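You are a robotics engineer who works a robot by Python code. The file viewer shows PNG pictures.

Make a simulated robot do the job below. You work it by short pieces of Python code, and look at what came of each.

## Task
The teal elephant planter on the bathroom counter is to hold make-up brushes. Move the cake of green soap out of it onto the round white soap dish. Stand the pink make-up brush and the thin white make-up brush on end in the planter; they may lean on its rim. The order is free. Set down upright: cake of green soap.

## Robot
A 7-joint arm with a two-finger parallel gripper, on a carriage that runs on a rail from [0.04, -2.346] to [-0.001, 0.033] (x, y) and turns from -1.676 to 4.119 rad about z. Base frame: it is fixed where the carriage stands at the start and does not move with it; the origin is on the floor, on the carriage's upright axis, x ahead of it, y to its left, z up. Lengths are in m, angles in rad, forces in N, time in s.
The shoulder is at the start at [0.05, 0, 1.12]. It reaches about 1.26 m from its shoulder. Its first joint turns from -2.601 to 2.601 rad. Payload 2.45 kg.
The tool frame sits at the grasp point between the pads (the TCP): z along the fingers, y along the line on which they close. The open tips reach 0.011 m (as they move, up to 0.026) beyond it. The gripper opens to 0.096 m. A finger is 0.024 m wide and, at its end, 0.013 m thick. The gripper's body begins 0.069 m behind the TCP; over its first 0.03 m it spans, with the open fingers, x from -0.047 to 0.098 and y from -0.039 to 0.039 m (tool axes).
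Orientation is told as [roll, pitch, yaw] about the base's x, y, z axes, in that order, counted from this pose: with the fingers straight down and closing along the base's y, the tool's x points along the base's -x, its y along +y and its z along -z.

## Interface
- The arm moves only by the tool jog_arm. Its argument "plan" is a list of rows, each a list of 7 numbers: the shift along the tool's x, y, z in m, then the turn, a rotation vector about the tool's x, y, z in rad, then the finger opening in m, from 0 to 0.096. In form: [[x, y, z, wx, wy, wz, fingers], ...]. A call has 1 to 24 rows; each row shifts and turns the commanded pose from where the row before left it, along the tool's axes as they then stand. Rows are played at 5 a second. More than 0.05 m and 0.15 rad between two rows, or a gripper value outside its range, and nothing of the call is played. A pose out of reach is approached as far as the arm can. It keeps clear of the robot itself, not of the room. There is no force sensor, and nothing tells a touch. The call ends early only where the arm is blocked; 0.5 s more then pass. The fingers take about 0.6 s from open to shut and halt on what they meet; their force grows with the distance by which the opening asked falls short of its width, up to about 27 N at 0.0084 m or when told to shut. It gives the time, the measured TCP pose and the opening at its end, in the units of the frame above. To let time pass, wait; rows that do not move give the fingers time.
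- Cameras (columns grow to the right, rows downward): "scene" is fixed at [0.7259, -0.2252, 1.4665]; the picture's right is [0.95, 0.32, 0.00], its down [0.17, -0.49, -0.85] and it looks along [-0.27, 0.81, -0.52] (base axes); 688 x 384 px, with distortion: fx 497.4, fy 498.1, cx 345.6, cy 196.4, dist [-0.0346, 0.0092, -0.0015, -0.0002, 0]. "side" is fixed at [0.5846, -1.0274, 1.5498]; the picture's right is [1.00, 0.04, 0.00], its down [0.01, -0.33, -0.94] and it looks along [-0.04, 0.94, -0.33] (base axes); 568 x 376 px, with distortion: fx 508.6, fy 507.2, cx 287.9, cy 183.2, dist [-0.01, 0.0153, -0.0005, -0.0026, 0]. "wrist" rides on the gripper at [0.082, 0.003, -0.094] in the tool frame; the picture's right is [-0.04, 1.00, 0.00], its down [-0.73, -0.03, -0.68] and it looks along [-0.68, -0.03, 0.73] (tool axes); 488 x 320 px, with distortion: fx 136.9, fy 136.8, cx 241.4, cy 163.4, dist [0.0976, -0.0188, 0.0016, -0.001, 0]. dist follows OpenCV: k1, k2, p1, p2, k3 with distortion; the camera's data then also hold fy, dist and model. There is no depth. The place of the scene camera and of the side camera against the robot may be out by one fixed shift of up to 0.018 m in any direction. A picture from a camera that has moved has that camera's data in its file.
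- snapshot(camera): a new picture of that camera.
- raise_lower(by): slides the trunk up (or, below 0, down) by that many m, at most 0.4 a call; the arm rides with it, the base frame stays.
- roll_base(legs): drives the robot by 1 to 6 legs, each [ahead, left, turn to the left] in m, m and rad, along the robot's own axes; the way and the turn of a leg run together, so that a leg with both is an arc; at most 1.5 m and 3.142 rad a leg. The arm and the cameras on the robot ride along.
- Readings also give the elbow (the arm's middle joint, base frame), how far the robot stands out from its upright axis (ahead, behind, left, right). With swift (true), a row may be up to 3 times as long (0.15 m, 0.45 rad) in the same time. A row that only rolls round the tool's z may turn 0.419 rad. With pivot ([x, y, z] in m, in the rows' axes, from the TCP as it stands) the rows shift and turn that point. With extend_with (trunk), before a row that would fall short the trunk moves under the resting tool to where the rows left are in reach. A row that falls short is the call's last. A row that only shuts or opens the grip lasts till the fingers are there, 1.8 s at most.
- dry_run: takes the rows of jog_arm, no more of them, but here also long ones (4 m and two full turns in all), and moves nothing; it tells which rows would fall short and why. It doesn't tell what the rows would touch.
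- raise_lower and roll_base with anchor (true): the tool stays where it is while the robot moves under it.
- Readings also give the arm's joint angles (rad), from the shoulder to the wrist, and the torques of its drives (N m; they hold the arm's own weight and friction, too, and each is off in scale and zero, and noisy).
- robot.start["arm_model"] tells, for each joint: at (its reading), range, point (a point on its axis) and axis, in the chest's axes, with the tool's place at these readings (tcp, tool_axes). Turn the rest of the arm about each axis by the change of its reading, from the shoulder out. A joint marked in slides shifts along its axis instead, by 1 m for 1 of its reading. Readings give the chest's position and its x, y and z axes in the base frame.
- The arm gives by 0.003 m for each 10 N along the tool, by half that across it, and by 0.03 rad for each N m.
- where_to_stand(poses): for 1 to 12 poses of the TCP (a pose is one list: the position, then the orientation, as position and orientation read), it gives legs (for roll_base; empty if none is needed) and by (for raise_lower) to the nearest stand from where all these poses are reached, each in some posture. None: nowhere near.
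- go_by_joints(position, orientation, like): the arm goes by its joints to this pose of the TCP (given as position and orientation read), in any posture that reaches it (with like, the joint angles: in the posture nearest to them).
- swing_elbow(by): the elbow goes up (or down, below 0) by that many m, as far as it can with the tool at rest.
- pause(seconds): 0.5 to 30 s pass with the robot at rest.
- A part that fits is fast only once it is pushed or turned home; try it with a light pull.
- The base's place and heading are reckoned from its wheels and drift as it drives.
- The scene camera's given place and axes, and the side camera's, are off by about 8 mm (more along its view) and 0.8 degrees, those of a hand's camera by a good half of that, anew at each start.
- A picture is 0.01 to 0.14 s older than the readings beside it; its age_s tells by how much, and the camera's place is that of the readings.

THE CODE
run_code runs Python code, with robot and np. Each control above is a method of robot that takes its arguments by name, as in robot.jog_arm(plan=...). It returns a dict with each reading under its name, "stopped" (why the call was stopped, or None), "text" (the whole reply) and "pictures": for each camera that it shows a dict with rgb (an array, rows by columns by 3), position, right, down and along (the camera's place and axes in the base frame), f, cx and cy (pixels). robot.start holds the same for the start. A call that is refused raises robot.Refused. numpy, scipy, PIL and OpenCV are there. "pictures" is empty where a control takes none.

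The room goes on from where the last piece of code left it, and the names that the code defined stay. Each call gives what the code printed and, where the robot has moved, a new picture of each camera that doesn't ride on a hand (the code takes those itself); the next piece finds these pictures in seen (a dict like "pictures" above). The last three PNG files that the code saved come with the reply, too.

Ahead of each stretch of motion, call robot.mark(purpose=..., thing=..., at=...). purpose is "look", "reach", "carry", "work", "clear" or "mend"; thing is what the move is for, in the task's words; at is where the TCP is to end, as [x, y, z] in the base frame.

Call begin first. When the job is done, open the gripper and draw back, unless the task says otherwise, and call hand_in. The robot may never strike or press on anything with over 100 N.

Request:
begin()

```text
The code runs in /workdir/runs/start0.
time: 0.0
position: [0.2925, 0.4764, 1.1307]
orientation: [0.0, 0.0, 0.001]
finger_gap: 0.0959
joint angles: [-1.098, 1.972, 0.059, 0.059, 0.0, -1.972, 1.098]
joint torques: [-0.34, 18.63, 17.8, 12.07, 0.1, 0.08, -0.37]
elbow: [0.2507, 0.3919, 1.3088]
trunk travel left (down, up): [-0.625, 0.085]
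robot x, y, heading: [-0.0003, 0.0001, 0.003]
stands out: [0.343, 0.267, 0.545, 2.558]
chest position: [0.0011, -0.0003, 1.1205]
chest axes: [[1.0, 0.0, 0.0], [0.0, 1.0, 0.0], [0.0, 0.0, 1.0]]
at 0 s; pictures: scene, side
```

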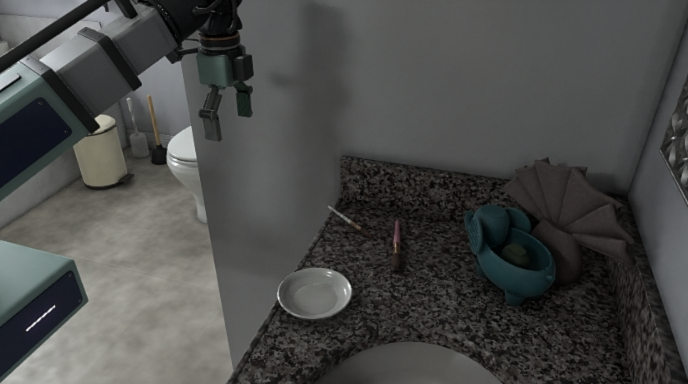

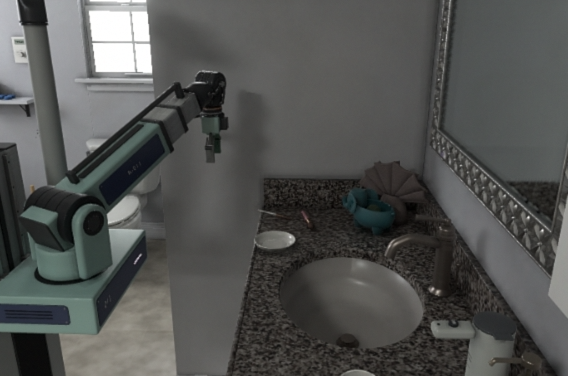

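```python
import pprint, cv2
from PIL import Image
s=robot.start
for k,v in s.items():
    if k!='pictures': print(k, ':', v)
for c,p in s['pictures'].items():
    print(c,{k:(v if k!='rgb' else v.shape) for k,v in p.items()})
def up(rgb,box,scale,name,gain=1.0):
    x0,y0,x1,y1=box
    im=rgb[y0:y1,x0:x1]
    im=cv2.resize(im,None,fx=scale,fy=scale,interpolation=cv2.INTER_CUBIC)
    im=(255*(im/255.0)**gain).clip(0,255).astype(np.uint8)
    Image.fromarray(im).save(name)
up(s['pictures']['scene']['rgb'],(260,130,660,350),3,'a.png',0.7)
up(s['pictures']['side']['rgb'],(230,140,460,290),5,'b.png',0.7)
w=robot.snapshot(camera='wrist')
print(w['text'])
up(w['pictures']['wrist']['rgb'],(0,0,488,320),2.5,'c.png',0.7)
```

```text
stopped : None
text : time: 0.0
position: [0.2925, 0.4764, 1.1307]
orientation: [0.0, 0.0, 0.001]
finger_gap: 0.0959
joint angles: [-1.098, 1.972, 0.059, 0.059, 0.0, -1.972, 1.098]
joint torques: [-0.34, 18.63, 17.8, 12.07, 0.1, 0.08, -0.37]
elbow: [0.2507, 0.3919, 1.3088]
trunk travel left (down, up): [-0.625, 0.085]
robot x, y, heading: [-0.0003, 0.0001, 0.003]
stands out: [0.343, 0.267, 0.545, 2.558]
chest position: [0.0011, -0.0003, 1.1205]
chest axes: [[1.0, 0.0, 0.0], [0.0, 1.0, 0.0], [0.0, 0.0, 1.0]]
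time : 0.0
position : [0.2925, 0.4764, 1.1307]
orientation : [0.0, 0.0, 0.001]
finger_gap : 0.0959
joint angles : [-1.098, 1.972, 0.059, 0.059, 0.0, -1.972, 1.098]
joint torques : [-0.34, 18.63, 17.8, 12.07, 0.1, 0.08, -0.37]
elbow : [0.2507, 0.3919, 1.3088]
trunk travel left (down, up) : [-0.625, 0.085]
robot x, y, heading : [-0.0003, 0.0001, 0.003]
stands out : [0.343, 0.267, 0.545, 2.558]
chest position : [0.0011, -0.0003, 1.1205]
chest axes : [[1.0, 0.0, 0.0], [0.0, 1.0, 0.0], [0.0, 0.0, 1.0]]
arm_model : {'at': [-1.09851, 1.9724, 0.06004, 0.06004, 0.0, -1.9724, 1.09851], 'range': [[-2.56563, 2.56563], [0.66323, 2.40855], [0.0, 0.29671], [0.0, 0.29671], [-2.86234, 2.86234], [-2.00713, 2.00713], [-3.00197, 3.00197]], 'point': [[0.05, 0.0, -0.13], [0.05, 0.0, 0.0], [0.2175, 0.3279, 0.1564], [0.251, 0.3934, 0.1876], [0.251, 0.3934, 0.1876], [0.2929, 0.4754, 0.2267], [0.2929, 0.4754, 0.1617]], 'axis': [[0.0, 0.0, -1.0], [0.8905, -0.4549, 0.0], [0.4187, 0.8197, 0.3909], [0.4187, 0.8197, 0.3909], [0.4187, 0.8197, 0.3909], [0.8905, -0.455, 0.0], [0.0001, 0.0, -1.0]], 'slides': [False, False, True, True, False, False, False], 'tcp': [0.2929, 0.4754, 0.0101], 'tool_axes': [[-1.0, 0.0001, -0.0001], [0.0001, 1.0, 0.0], [0.0001, 0.0, -1.0]]}
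scene {'position': array([ 0.7259, -0.2252,  1.4665]), 'right': array([0.9475, 0.3197, 0.    ]), 'down': array([ 0.1661, -0.4924, -0.8544]), 'along': array([-0.2731,  0.8096, -0.5196]), 'f': 497.4, 'cx': 345.6, 'cy': 196.4, 'fy': 498.1, 'dist': array([-0.0346,  0.0092, -0.0015, -0.0002,  0.    ]), 'model': 'radial', 'age_s': 0.069, 'rgb': (384, 688, 3)}
wrist {'position': array([0.2108, 0.4797, 1.2248]), 'right': array([0.0391, 0.9992, 0.001 ]), 'down': array([ 0.7342, -0.0295,  0.6782]), 'along': array([ 0.6778, -0.0258, -0.7348]), 'f': 136.9, 'cx': 241.4, 'cy': 163.4, 'fy': 136.8, 'dist': array([ 0.0976, -0.0188,  0.0016, -0.001 ,  0.    ]), 'model': 'radial', 'age_s': 0.035, 'rgb': (320, 488, 3)}
side {'position': array([ 0.5846, -1.0274,  1.5498]), 'right': array([0.9992, 0.0406, 0.    ]), 'down': array([ 0.0133, -0.327 , -0.9449]), 'along': array([-0.0384,  0.9441, -0.3273]), 'f': 508.6, 'cx': 287.9, 'cy': 183.2, 'fy': 507.2, 'dist': array([-0.01  ,  0.0153, -0.0005, -0.0026,  0.    ]), 'model': 'radial', 'age_s': 0.053, 'rgb': (376, 568, 3)}
taken
at 0 s; pictures: a.png, b.png, c.png
```

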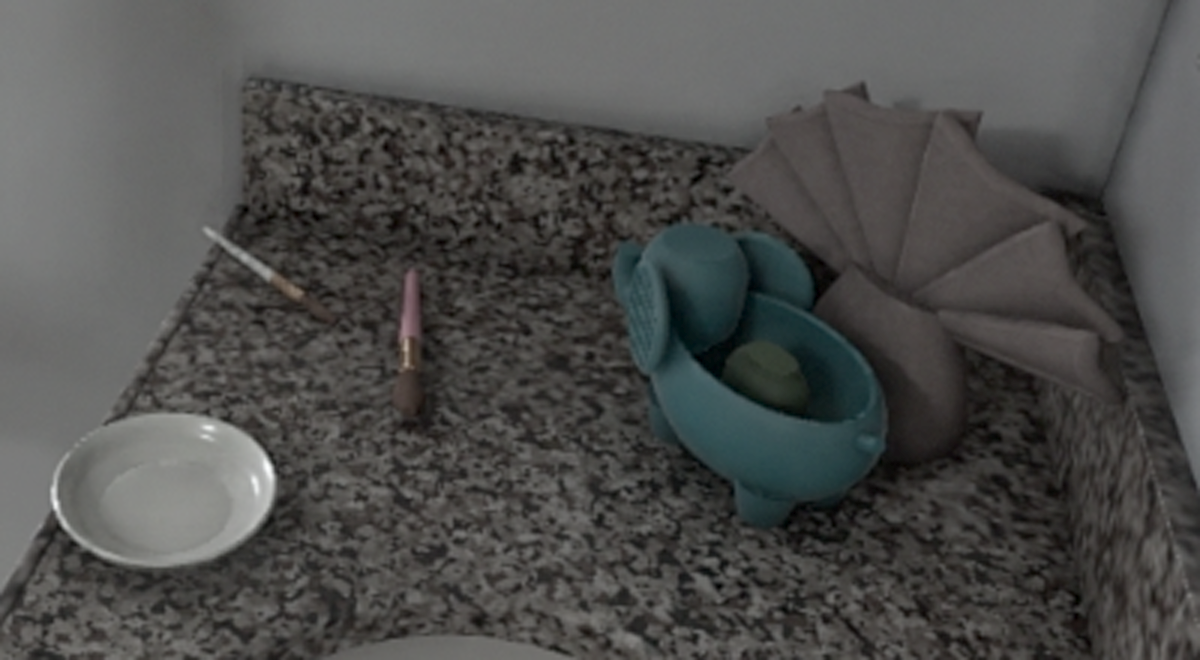

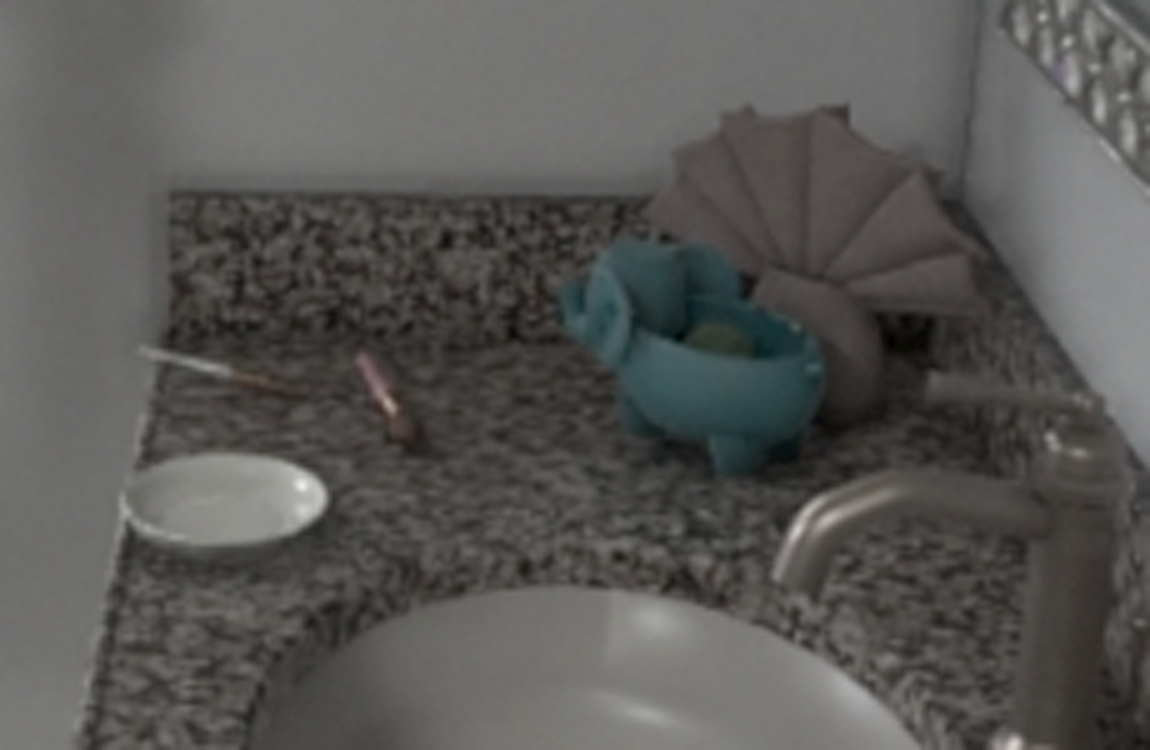

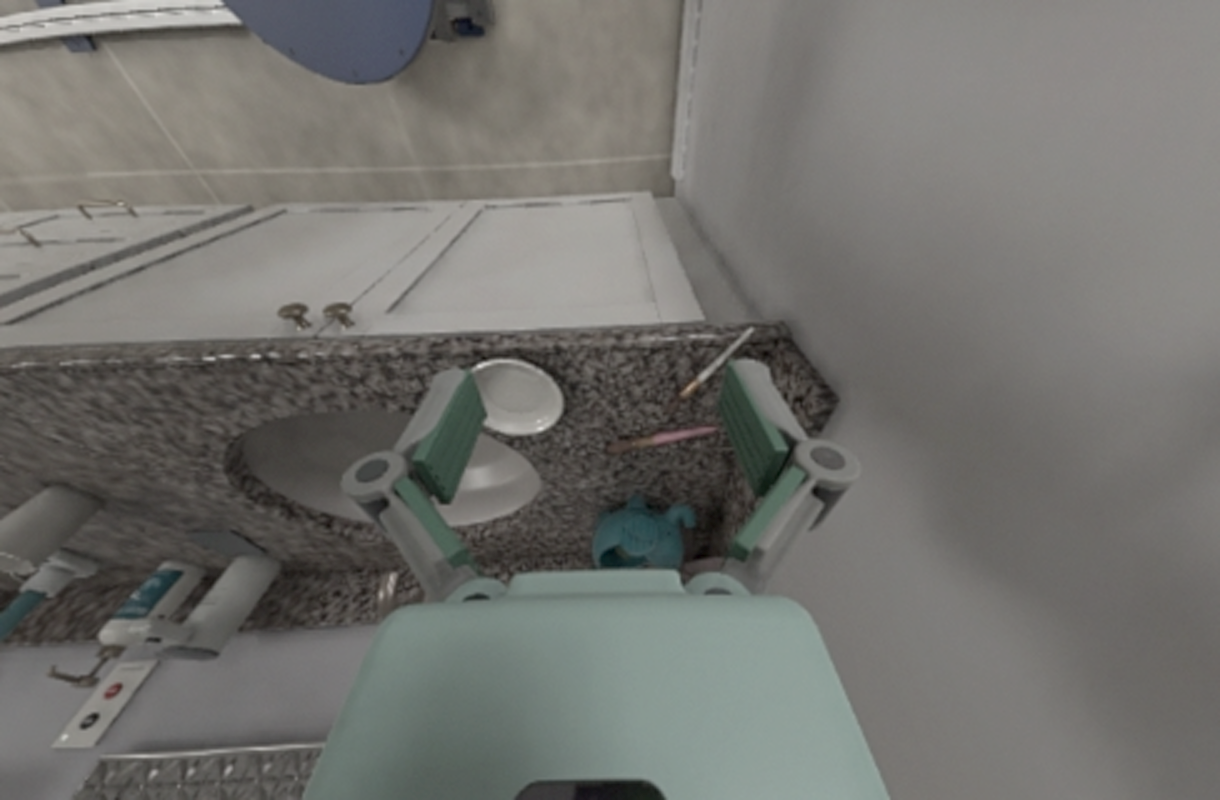

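```python
from scipy.spatial.transform import Rotation as Rot
def K(c): return np.array([[c['f'],0,c['cx']],[0,c.get('fy',c['f']),c['cy']],[0,0,1.]])
def Rc(c):
    M=np.array([c['right'],c['down'],c['along']],float)
    U,_,Vt=np.linalg.svd(M); return U@Vt
def ray(c,uv):
    p=cv2.undistortPointsIter(np.array([[uv]],float),K(c),np.array(c['dist'],float),None,None,(3,100,1e-9))[0,0]
    d=Rc(c).T@np.array([p[0],p[1],1.]); return np.array(c['position'],float),d/np.linalg.norm(d)
def proj(c,P):
    P=np.atleast_2d(np.array(P,float)); Q=(P-np.array(c['position']))@Rc(c).T
    return cv2.projectPoints(Q,np.zeros(3),np.zeros(3),K(c),np.array(c['dist'],float))[0][:,0]
def tri(obs):
    A=np.zeros((3,3));b=np.zeros(3);rs=[]
    for c,uv in obs:
        o,d=ray(c,uv);M=np.eye(3)-np.outer(d,d);A+=M;b+=M@o;rs.append((o,M))
    P=np.linalg.solve(A,b)
    return P.round(4),[round(float(np.linalg.norm(M@(P-o))),4) for o,M in rs]
def onz(c,uv,z):
    o,d=ray(c,uv);return (o+d*(z-o[2])/d[2]).round(4)
S0=s['pictures']['scene'];D0=s['pictures']['side'];W0=w['pictures']['wrist']
def un(box,scale,p): return ((p[0]+.5)/scale-.5+box[0],(p[1]+.5)/scale-.5+box[1])
A=lambda x,y:(S0,un((260,130),3,(x,y)))
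B=lambda x,y:(D0,un((230,140),5,(x,y)))
C=lambda x,y:(W0,un((0,0),2.5,(x,y)))
pts={'white tip':[A(205,230),B(140,350),C(752,329)],
'white ferrule start':[A(273,279),B(232,375),C(695,385)],
'pink tip':[A(412,270),B(360,354),C(718,430)],
'pink ferrule start':[A(410,338),B(385,398),C(655,440)],
'pink bristle':[A(408,415),B(408,443),C(610,448)],
'dish c':[A(164,489),B(226,500),C(514,397)],
'splash corner':[A(248,79),B(170,193),C(838,399)],
'soap top':[A(765,357),B(718,333)],
'tail':[A(868,443),B(812,370)],
'foot':[A(763,522),B(738,472)],
'head top':[A(695,230),B(645,243)],
'trunk tip':[A(628,247),B(572,283),C(690,522)],
}
for k,v in pts.items():
    print(k,tri(v), tri(v[:2])[0], tri([v[0],v[-1]])[0])
up(S0['rgb'],(450,190,580,320),8,'a.png',0.6)
up(D0['rgb'],(335,175,410,245),12,'b.png',0.6)
up(W0['rgb'],(170,120,350,240),7,'c.png',0.7)
```

```text
white tip (array([0.4061, 0.6294, 0.883 ]), [0.009, 0.0085, 0.0066]) [0.4065 0.6172 0.8864] [0.4023 0.6261 0.8922]
white ferrule start (array([0.4751, 0.5772, 0.8884]), [0.0092, 0.0094, 0.0082]) [0.4729 0.5737 0.8866] [0.4708 0.5753 0.8979]
pink tip (array([0.5609, 0.6218, 0.8861]), [0.0083, 0.0089, 0.0066]) [0.5592 0.6204 0.8836] [0.5557 0.6195 0.8944]
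pink ferrule start (array([0.5787, 0.5372, 0.8889]), [0.0083, 0.0088, 0.0041]) [0.5767 0.5447 0.8826] [0.5732 0.5364 0.8966]
pink bristle (array([0.5949, 0.4705, 0.8852]), [0.0078, 0.0075, 0.0065]) [0.5928 0.4707 0.8819] [0.5903 0.4706 0.8917]
dish c (array([0.4844, 0.3531, 0.8955]), [0.0086, 0.0062, 0.0047]) [0.4848 0.3422 0.9011] [0.4801 0.3544 0.8997]
splash corner (array([0.423 , 0.6755, 0.9848]), [0.0088, 0.0098, 0.0048]) [0.4262 0.655  0.9912] [0.4176 0.6712 0.9929]
soap top (array([0.7918, 0.5189, 0.9404]), [0.0077, 0.0077]) [0.7918 0.5189 0.9404] [0.7918 0.5189 0.9404]
tail (array([0.8473, 0.4663, 0.9354]), [0.0053, 0.0053]) [0.8473 0.4663 0.9354] [0.8473 0.4663 0.9354]
foot (array([0.8045, 0.4659, 0.8647]), [0.0056, 0.0056]) [0.8045 0.4659 0.8647] [0.8045 0.4659 0.8647]
head top (array([0.7434, 0.5578, 0.9908]), [0.0108, 0.0108]) [0.7434 0.5578 0.9908] [0.7434 0.5578 0.9908]
trunk tip (array([0.7025, 0.5919, 0.9501]), [0.0082, 0.0083, 0.0011]) [0.7025 0.6023 0.9444] [0.6956 0.5905 0.9556]
at 0 s; pictures: a.png, b.png, c.png
```

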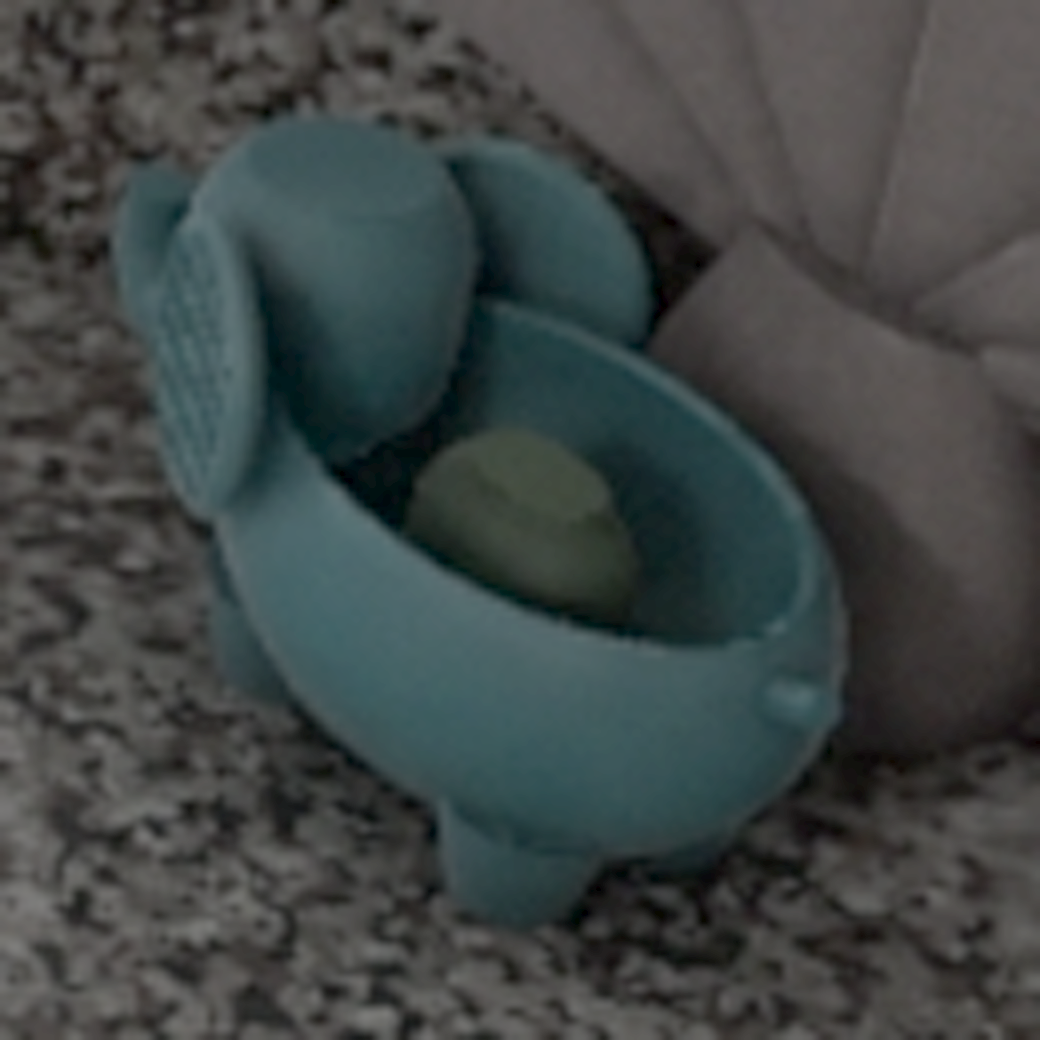

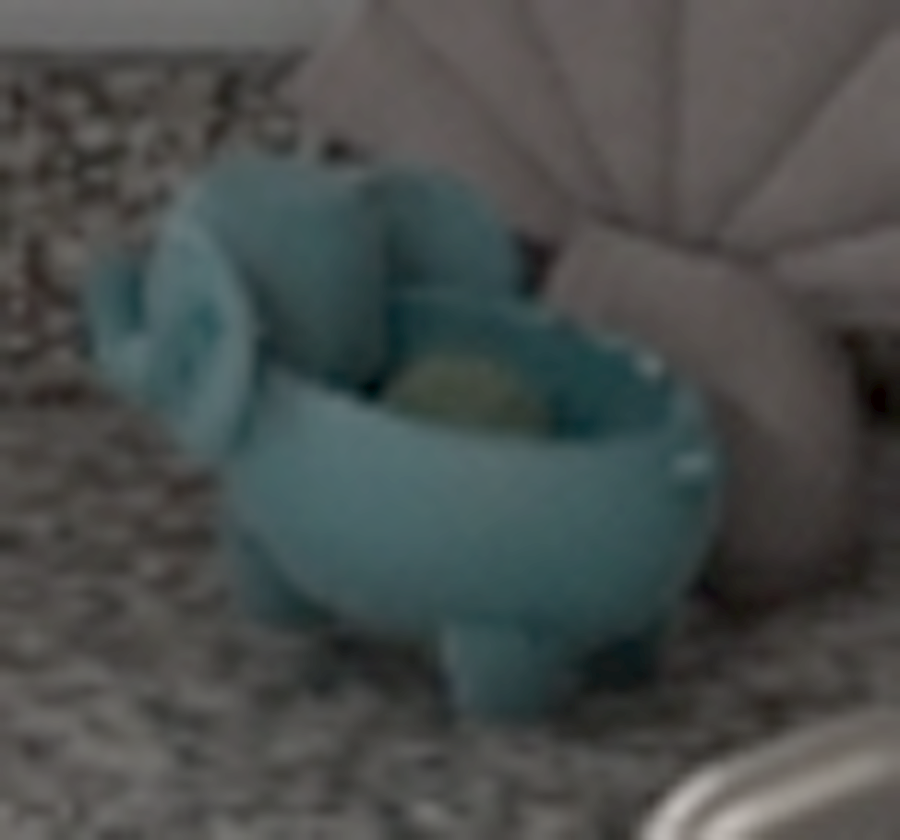

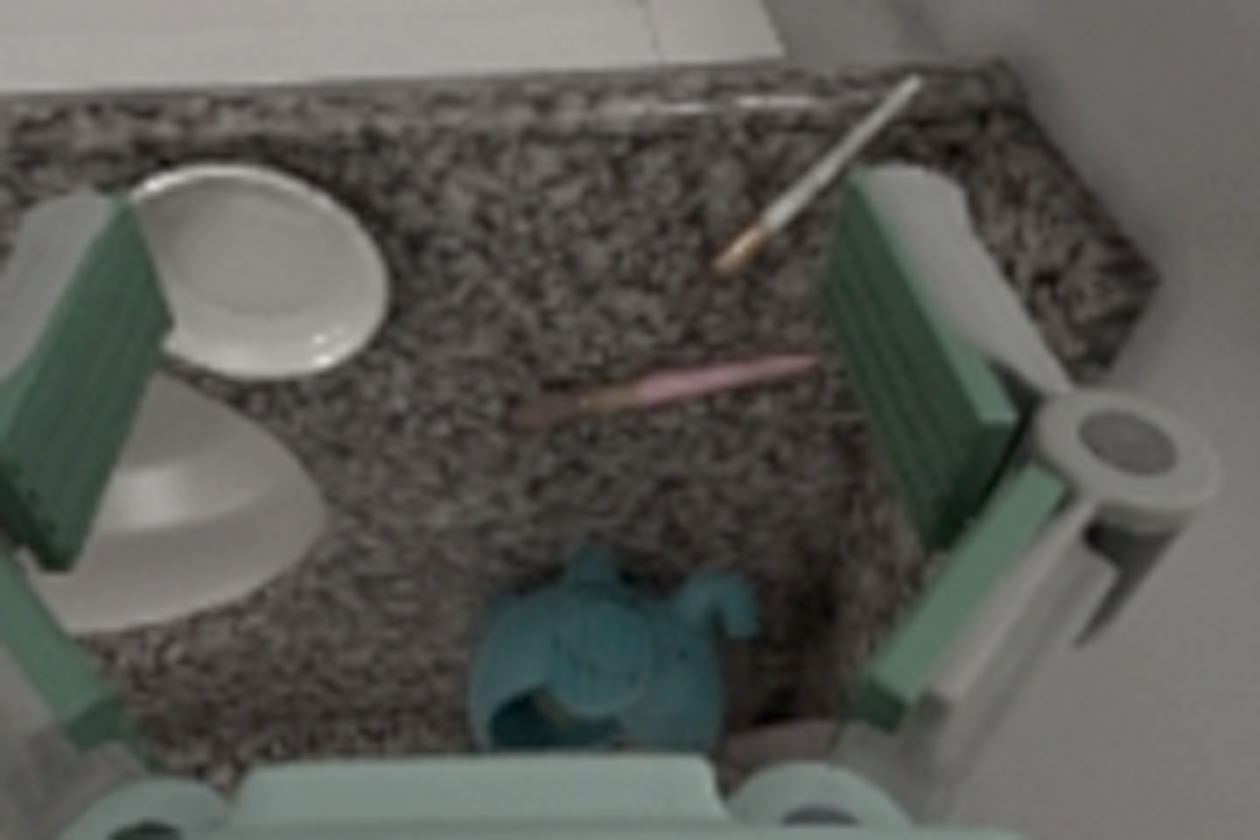

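```python
for k,v in {'fan top':[A(862,84),B(848,106)],'fan topL':[A(826,92),B(724,113)],'fan L':[A(732,172),B(650,212)],'fan R':[A(1122,400),B(985,310)],'fan R2':[A(1095,333),B(968,256)],'fan m':[A(940,113),B(818,110)],'roll top':[A(852,264),B(765,270)],'fan c':[A(895,290),B(808,278)],'fanm2':[A(1055,222),B(918,170)],'corner':[A(1103,197),B(962,200)]}.items(): print(k,tri(v))
R0=np.diag([-1.,1,-1])
def RM(rpy): return Rot.from_euler('xyz',rpy).as_matrix()@R0
def RPY(R): return Rot.from_matrix(R@R0).as_euler('xyz')
def pose(r): return np.array(r['position'],float),RM(r['orientation'])
last=s
def rows_from(p,R,seq):
    rows=[]
    for q,Q,g in seq:
        d=R.T@(q-p); wv=Rot.from_matrix(R.T@Q).as_rotvec()
        rows.append([*map(float,d),*map(float,wv),float(np.clip(g,0,0.096))]); p,R=q,Q
    return rows
from scipy.spatial.transform import Slerp
from scipy.interpolate import PchipInterpolator
def path(p,R,g,wps,vmax=0.04,wmax=0.12,n=None,ease=True):
    """wps: list of (pos,R,grip). Smooth path through them; returns pose sequence"""
    P=[np.array(p,float)]+[np.array(x[0],float) for x in wps]; Rs=[R]+[x[1] for x in wps]; G=[g]+[x[2] for x in wps]
    cost=[max(np.linalg.norm(P[i+1]-P[i])/vmax,np.linalg.norm(Rot.from_matrix(Rs[i].T@Rs[i+1]).as_rotvec())/wmax,1e-3) for i in range(len(wps))]
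    T=np.r_[0,np.cumsum(cost)]
    if n is None: n=int(np.ceil(T[-1]))+(2 if ease else 0)
    v=np.ones(n)
    if ease and n>=3: v[0]=v[-1]=0.4
    if ease and n>=6: v[1]=v[-2]=0.8
    t=np.clip(np.cumsum(v)/v.sum()*T[-1],0,T[-1])
    f=PchipInterpolator(T,np.array(P)); sl=Slerp(T,Rot.from_matrix(np.array(Rs)))
    return [(f(x),sl(x).as_matrix(),float(np.interp(x,T,G))) for x in t]
cmd={'p':np.array(s['position']),'R':RM(s['orientation']),'g':0.096}
log=[]
def show(r):
    print({k:r.get(k) for k in ['stopped','time','position','orientation','finger_gap','joint angles','joint torques','chest position']})
def go(wps,dry=False,**kw):
    global last
    seq=path(cmd['p'],cmd['R'],cmd['g'],wps,**kw)
    rows=rows_from(cmd['p'],cmd['R'],seq)
    if dry:
        print(len(rows),np.abs(np.linalg.norm(np.array(rows)[:,:3],axis=1)).max(),np.linalg.norm(np.array(rows)[:,3:6],axis=1).max()); print(robot.dry_run(plan=rows[:24])['text']); return
    assert len(rows)<=24,len(rows)
    r=robot.jog_arm(plan=rows); last=r; show(r)
    cmd.update(p=seq[-1][0],R=seq[-1][1],g=seq[-1][2])
    print('err',(np.array(r['position'])-cmd['p']).round(4),Rot.from_matrix(RM(r['orientation'])@cmd['R'].T).as_rotvec().round(4))
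    return r
views={}
def snap(name,cams=('wrist',)):
    out={}
    for c in cams:
        r=robot.snapshot(camera=c); out[c]=r['pictures'][c]
    out['p'],out['R']=pose(last); out['g']=last['finger_gap']
    views[name]=out; return out
views['v0']={'wrist':W0,'scene':S0,'side':D0,'p':np.array(s['position']),'R':RM(s['orientation']),'g':0.0959}
go([((0.60,0.50,1.10),RM([0,0,-0.4]),0.085),((0.775,0.51,1.06),RM([0,0,-0.72]),0.07)],dry=True)
```

```text
fan top (array([0.8275, 0.455 , 1.131 ]), [0.0364, 0.0364])
fan topL (array([0.8027, 0.635 , 1.0563]), [0.0084, 0.0084])
fan L (array([0.7592, 0.6674, 0.9741]), [0.0089, 0.0089])
fan R (array([0.9711, 0.5223, 0.9556]), [0.0001, 0.0001])
fan R2 (array([0.9553, 0.5353, 0.9874]), [0.0048, 0.0048])
fan m (array([0.8651, 0.6235, 1.0606]), [0.007, 0.007])
roll top (array([0.8396, 0.6398, 0.9395]), [0.0066, 0.0066])
fan c (array([0.8642, 0.6103, 0.9445]), [0.0068, 0.0068])
fanm2 (array([0.9237, 0.5579, 1.0387]), [0.0044, 0.0044])
corner (array([1.0033, 0.7753, 0.9452]), [0.0063, 0.0063])
15 0.036703128532975166 0.0650464846048872
every row is in reach
at 0 s; pictures: scene, side
```

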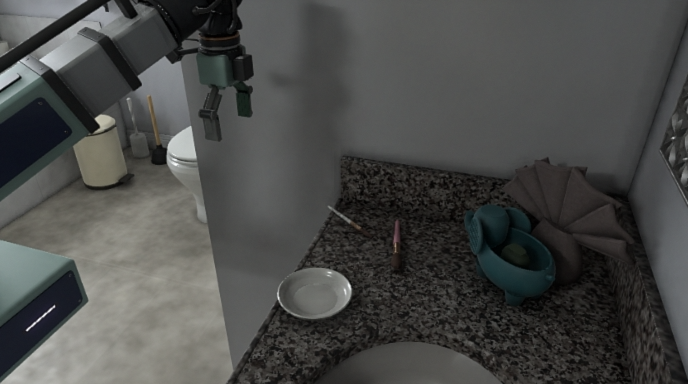

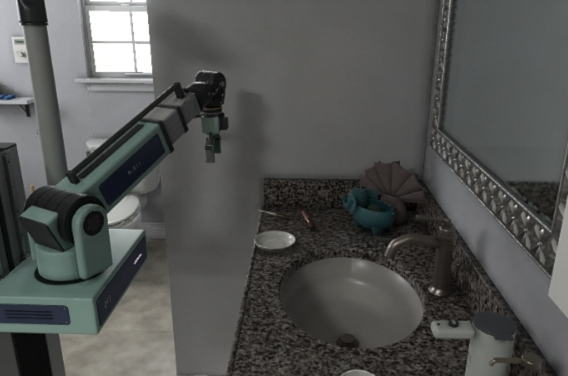

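```python
robot.mark(purpose='reach',thing='cake of green soap',at=[0.79,0.52,0.94])
go([((0.63,0.50,1.08),RM([0,0,-0.48]),0.075)])
v=snap('v1',('wrist','scene','side'))
up(v['wrist']['rgb'],(60,0,428,250),3.5,'a.png',0.7)
up(v['scene']['rgb'],(300,40,600,300),4,'b.png',0.7)
```

```text
{'stopped': None, 'time': 2.8, 'position': [0.6309, 0.5006, 1.079], 'orientation': [0.0, 0.004, -0.481], 'finger_gap': 0.0746, 'joint angles': [-0.71, 1.796, 0.164, 0.164, 0.003, -1.798, 1.194], 'joint torques': [0.03, 26.09, 11.18, 7.47, 0.05, 0.1, -0.3], 'chest position': [0.0011, -0.0003, 1.1205]}
err [ 0.0009  0.0006 -0.001 ] [ 0.0018  0.0035 -0.001 ]
at 3 s; pictures: scene, side, a.png, b.png
```

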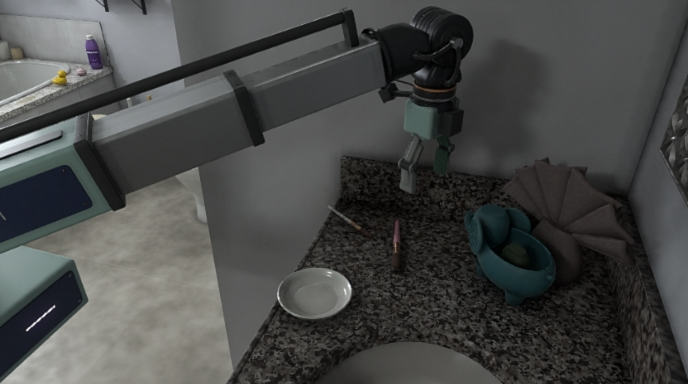

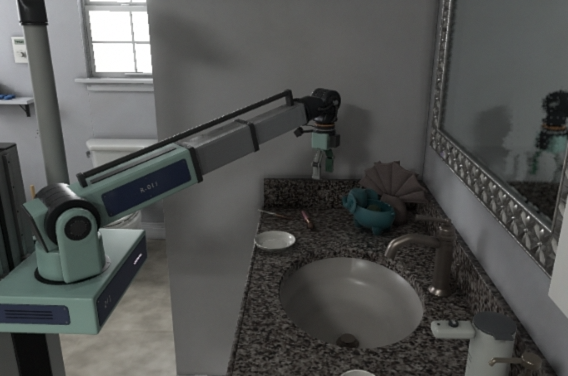

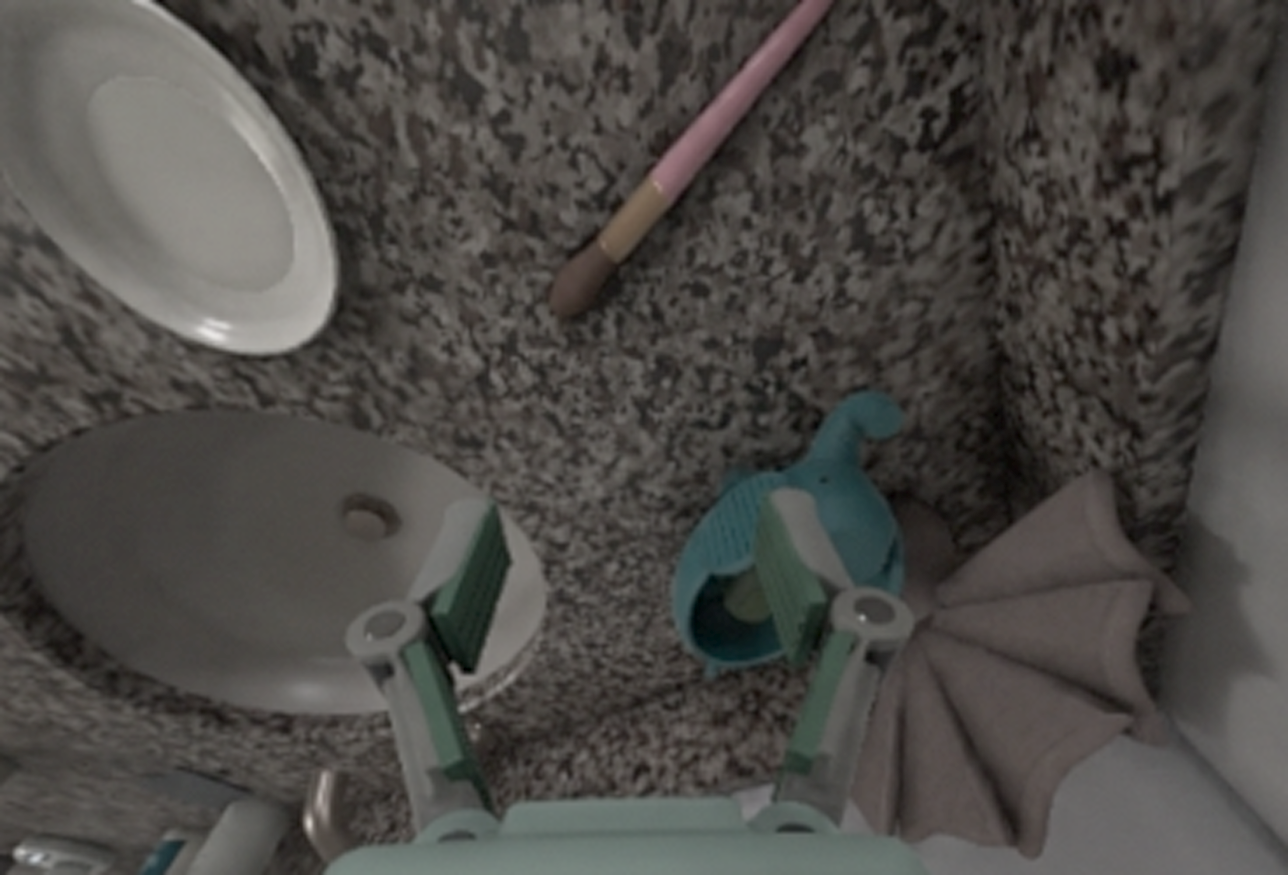

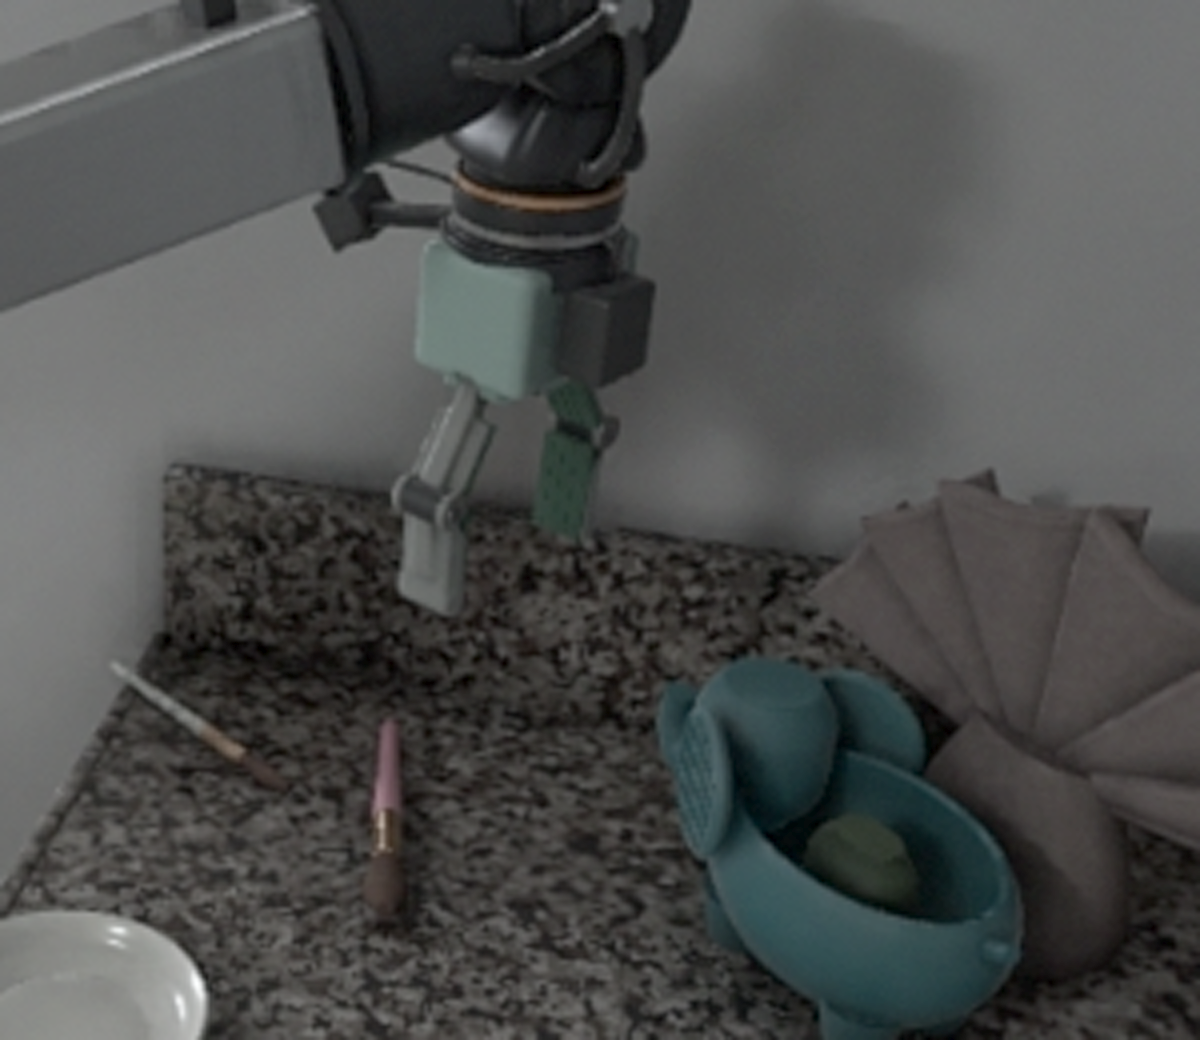

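```python
def ortho(c,z,x0=0.38,x1=1.0,y0=0.25,y1=0.75,res=0.001,rgb=None):
    xs=np.arange(x0,x1,res); ys=np.arange(y1,y0,-res)
    X,Y=np.meshgrid(xs,ys); P=np.stack([X.ravel(),Y.ravel(),np.full(X.size,z)],1)
    Q=(P-np.array(c['position']))@Rc(c).T
    uv=proj(c,P).reshape(*X.shape,2).astype(np.float32)
    bad=((Q[:,2]<=0.01)|(np.hypot(Q[:,0],Q[:,1])/np.maximum(Q[:,2],1e-6)>2.0)).reshape(X.shape); uv[bad]=-10
    return cv2.remap(c['rgb'] if rgb is None else rgb,uv[...,0],uv[...,1],cv2.INTER_CUBIC)
def gam(im,g=0.7): return (255*(im/255.)**g).astype(np.uint8)
ims=[gam(ortho(c,0.878)) for c in (S0,views['v1']['wrist'],W0,D0)]
Image.fromarray(np.vstack([np.hstack(ims[:2]),np.hstack(ims[2:])])).save('a.png')
```

```text
at 3 s; pictures: a.png
```

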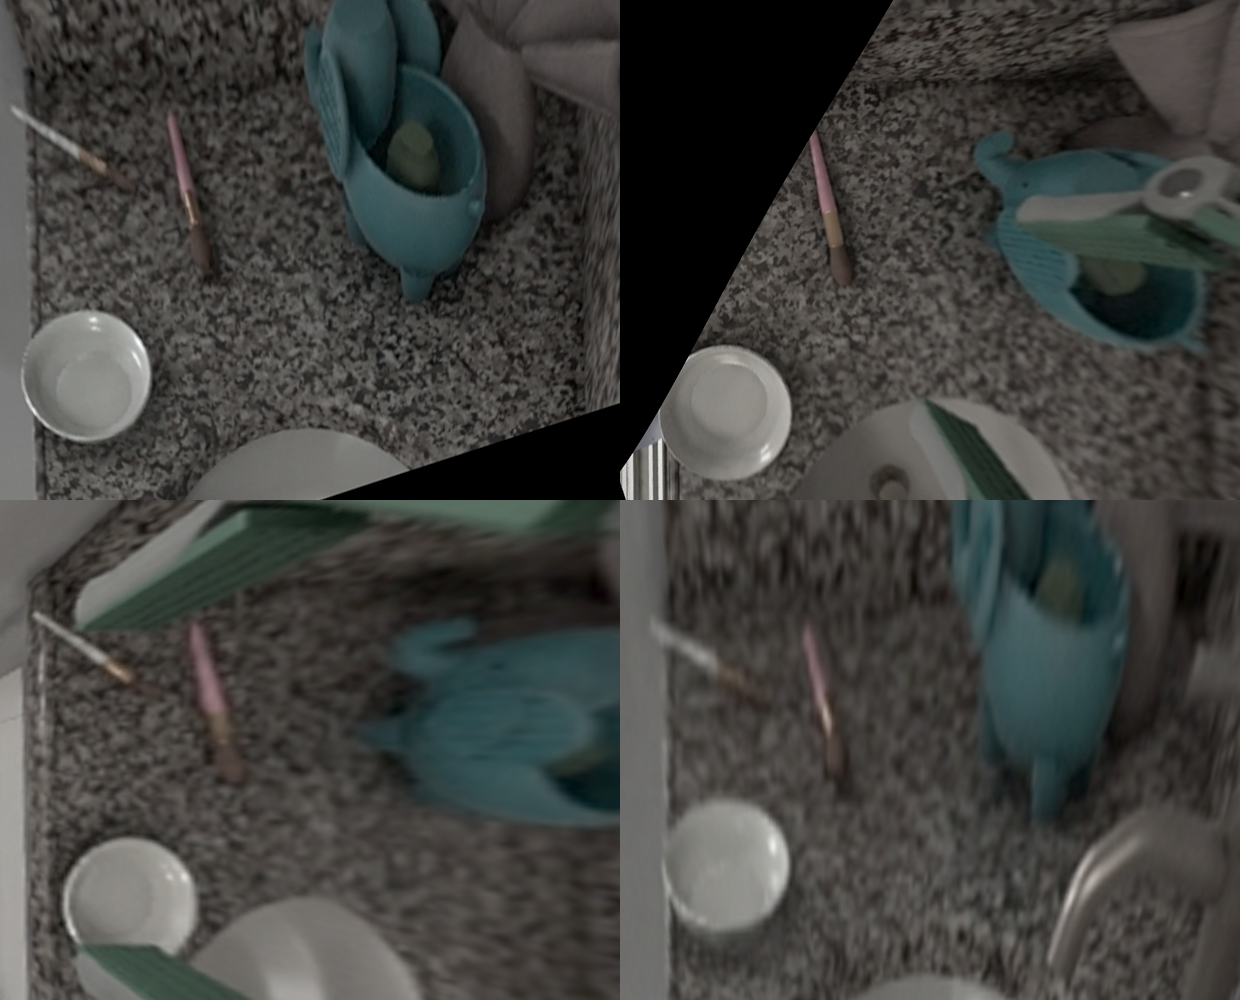

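```python
go([((0.80,0.505,1.05),RM([0,0,-0.74]),0.06)])
v=snap('v2',('wrist','scene','side'))
up(v['wrist']['rgb'],(140,0,350,190),5.5,'a.png',0.6)
up(v['scene']['rgb'],(420,100,620,320),5,'b.png',0.7)
```

```text
{'stopped': None, 'time': 4.7, 'position': [0.8002, 0.5042, 1.0506], 'orientation': [-0.001, 0.001, -0.741], 'finger_gap': 0.0598, 'joint angles': [-0.59, 1.731, 0.227, 0.227, 0.0, -1.735, 1.333], 'joint torques': [0.02, 29.4, 8.32, 5.17, 0.01, 0.26, -0.3], 'chest position': [0.0011, -0.0003, 1.1205]}
err [ 0.0002 -0.0008  0.0006] [-0.0001  0.0014 -0.001 ]
at 5 s; pictures: scene, side, a.png, b.png
```

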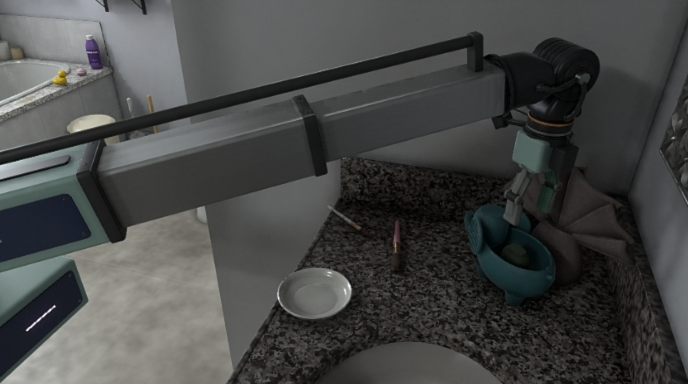

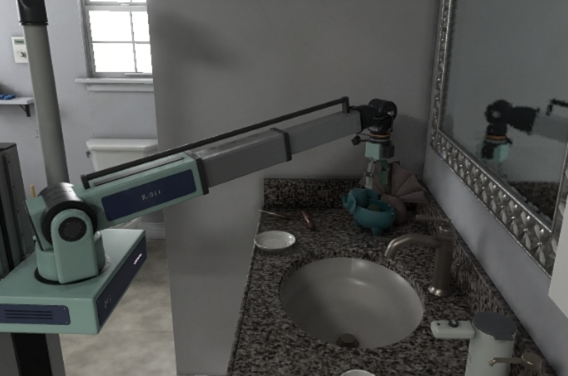

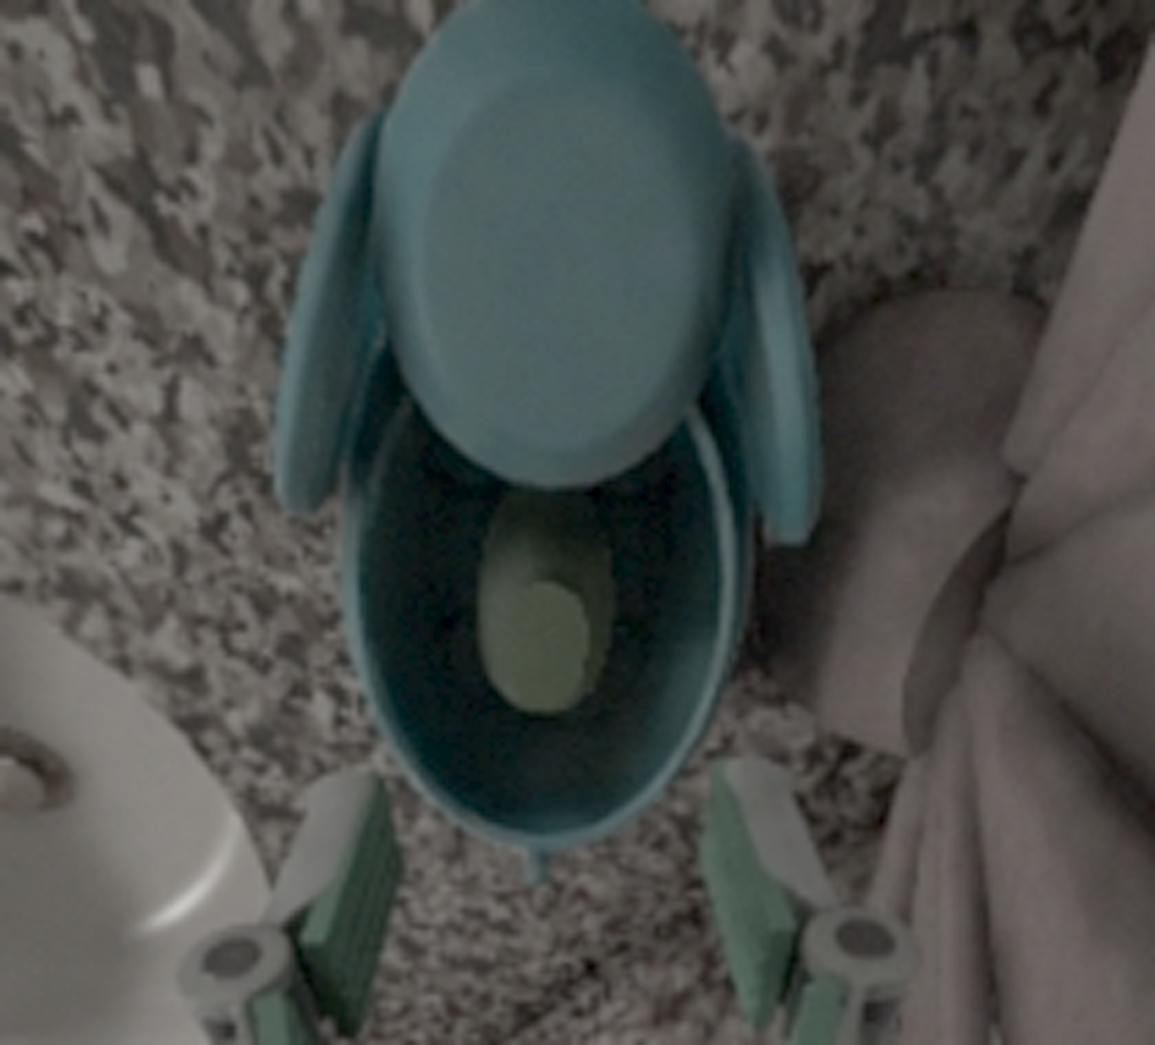

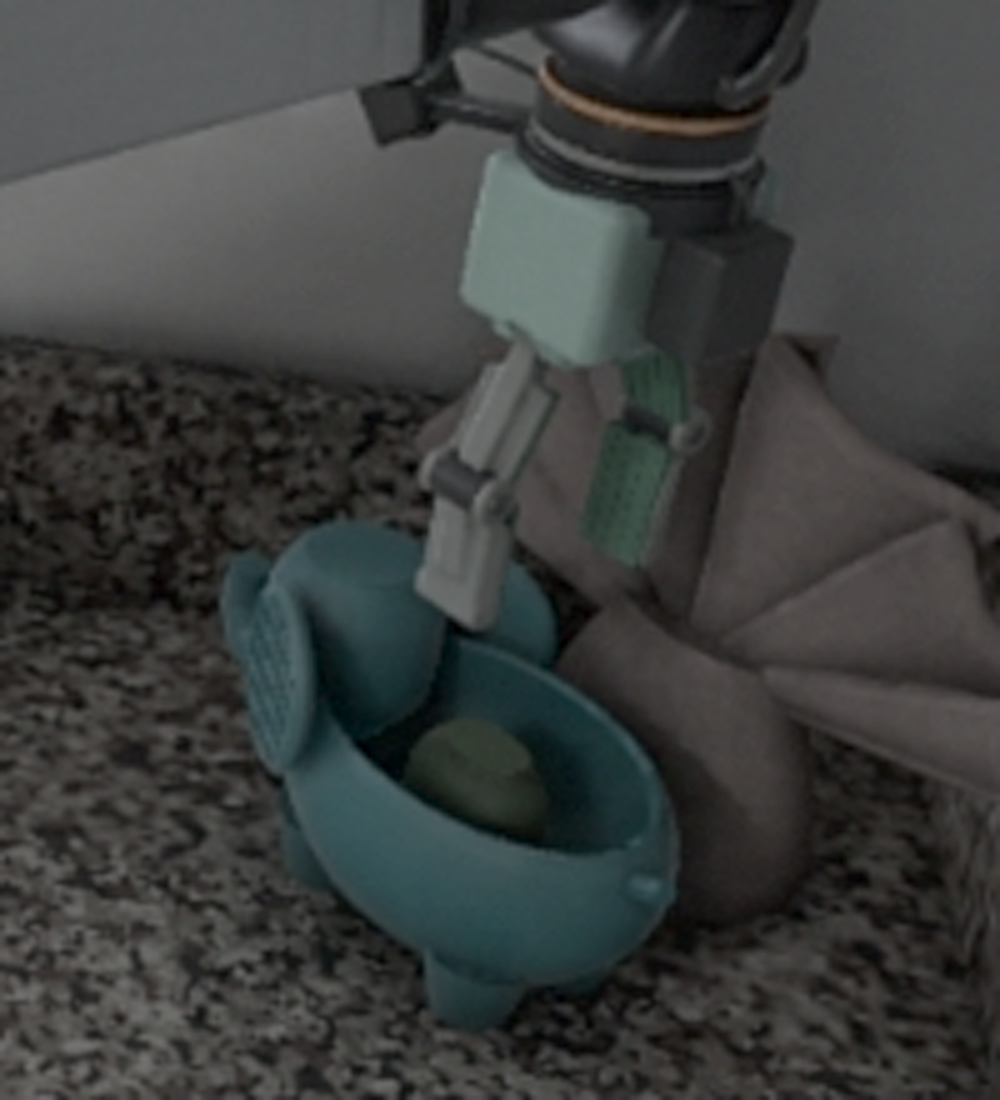

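```python
from scipy.optimize import least_squares
# average several stills to cut grain
def avg(cam,n=6):
    ps=[robot.snapshot(camera=cam)['pictures'][cam] for _ in range(n)]
    c=dict(ps[-1]); c['rgb']=np.mean([p['rgb'].astype(float) for p in ps],0).round().astype(np.uint8); return c
views['v2']['wrist']=avg('wrist'); views['v2']['scene']=avg('scene')
for k,v in views.items():
    c=v['wrist']; print(k,(v['R'].T@(c['position']-v['p'])).round(4),(Rc(c)@v['R']).round(4).tolist())
X=np.zeros(19); X[18]=0.878
def corr(c,kind,x=None,R=None):
    x=X if x is None else x
    c2=dict(c); M=Rc(c)
    i={'scene':0,'side':6,'wrist':12}[kind]
    dR=Rot.from_rotvec(x[i+3:i+6]).as_matrix()
    c2['position']=np.array(c['position'])+(M.T@x[i:i+3] if kind=='wrist' else x[i:i+3])
    M=dR@M; c2['right'],c2['down'],c2['along']=M
    return c2
def cam(vn,kind,x=None): return corr(views[vn][kind],kind,x)
def match(a,b,win=22,srch=22,step=16,thr=0.6,blur=1.2,res=0.001):
    ca,cb=cam(*a),cam(*b); z=X[18]
    f=lambda c:cv2.GaussianBlur(cv2.cvtColor(ortho(c,z),cv2.COLOR_RGB2GRAY).astype(np.float32),(0,0),blur)
    Ia,Ib=f(ca),f(cb); hp=lambda I:I-cv2.GaussianBlur(I,(0,0),7)
    Ha,Hb=hp(Ia),hp(Ib); out=[]
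    for r in range(win+srch,Ia.shape[0]-win-srch,step):
        for q in range(win+srch,Ia.shape[1]-win-srch,step):
            x,y=0.38+q*res,0.75-r*res
            if y>0.665 or x<0.44 or x>0.95: continue
            if np.hypot(x-0.485,y-0.35)<0.09 or (y<0.36 and 0.54<x<0.84): continue
            if Ia[r-win:r+win+1,q-win:q+win+1].min()<3: continue
            T=Ha[r-win:r+win+1,q-win:q+win+1]; Wn=Hb[r-win-srch:r+win+srch+1,q-win-srch:q+win+srch+1]
            m=cv2.matchTemplate(Wn,T,cv2.TM_CCOEFF_NORMED); _,mx,_,(j,i)=cv2.minMaxLoc(m)
            if mx<thr or min(i,j)==0 or max(i,j)==2*srch: continue
            sp=lambda l,c_,r_:0.5*(l-r_)/(l-2*c_+r_)
            dj=j+sp(m[i,j-1],mx,m[i,j+1])-srch; di=i+sp(m[i-1,j],mx,m[i+1,j])-srch
            out.append((proj(ca,[x,y,z])[0],proj(cb,[x+dj*res,y-di*res,z])[0],mx,x,y,dj,-di))
    return out
def rays(c,uv):
    p=cv2.undistortPointsIter(np.array(uv,float).reshape(-1,1,2),K(c),np.array(c['dist'],float),None,None,(3,100,1e-9))[:,0]
    return np.c_[p,np.ones(len(p))]
M={}
for a,b in [(('v0','scene'),('v1','wrist')),(('v0','scene'),('v2','wrist')),(('v0','scene'),('v0','wrist')),(('v1','wrist'),('v2','wrist')),(('v1','wrist'),('v0','wrist')),(('v0','scene'),('v0','side'))]:
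    m=match(a,b,blur=2 if 'side' in b or b==('v0','wrist') else 1.2); M[a,b]=m
    d=np.array([x[5:] for x in m]); print(a,b,len(m),np.median(d,0).round(1) if len(m) else '', d.std(0).round(1) if len(m) else '')
```

```text
v0 [ 0.0817  0.0034 -0.0941] [[-0.0401, 0.9992, -0.001], [-0.7342, -0.0302, -0.6783], [-0.6777, -0.0265, 0.7348]]
v1 [ 0.0821  0.0043 -0.0961] [[-0.0398, 0.9992, -0.0003], [-0.7341, -0.0294, -0.6785], [-0.6779, -0.0268, 0.7346]]
v2 [ 0.0819  0.0028 -0.0934] [[-0.0424, 0.9991, 0.0007], [-0.7322, -0.0306, -0.6803], [-0.6797, -0.0293, 0.7329]]
('v0', 'scene') ('v1', 'wrist') 295 [14.6 -1.4] [6.8 3.9]
('v0', 'scene') ('v2', 'wrist') 153 [11.2 -0.4] [9.5 5.8]
('v0', 'scene') ('v0', 'wrist') 299 [12.7 -0.7] [4.5 3.1]
('v1', 'wrist') ('v2', 'wrist') 149 [-1.2  0.6] [6.4 6.1]
('v1', 'wrist') ('v0', 'wrist') 263 [-2.7  0.7] [3.6 3.1]
('v0', 'scene') ('v0', 'side') 279 [ 12.1 -18.1] [4.2 6.6]
at 5 s; pictures: none, as the robot has not moved
```

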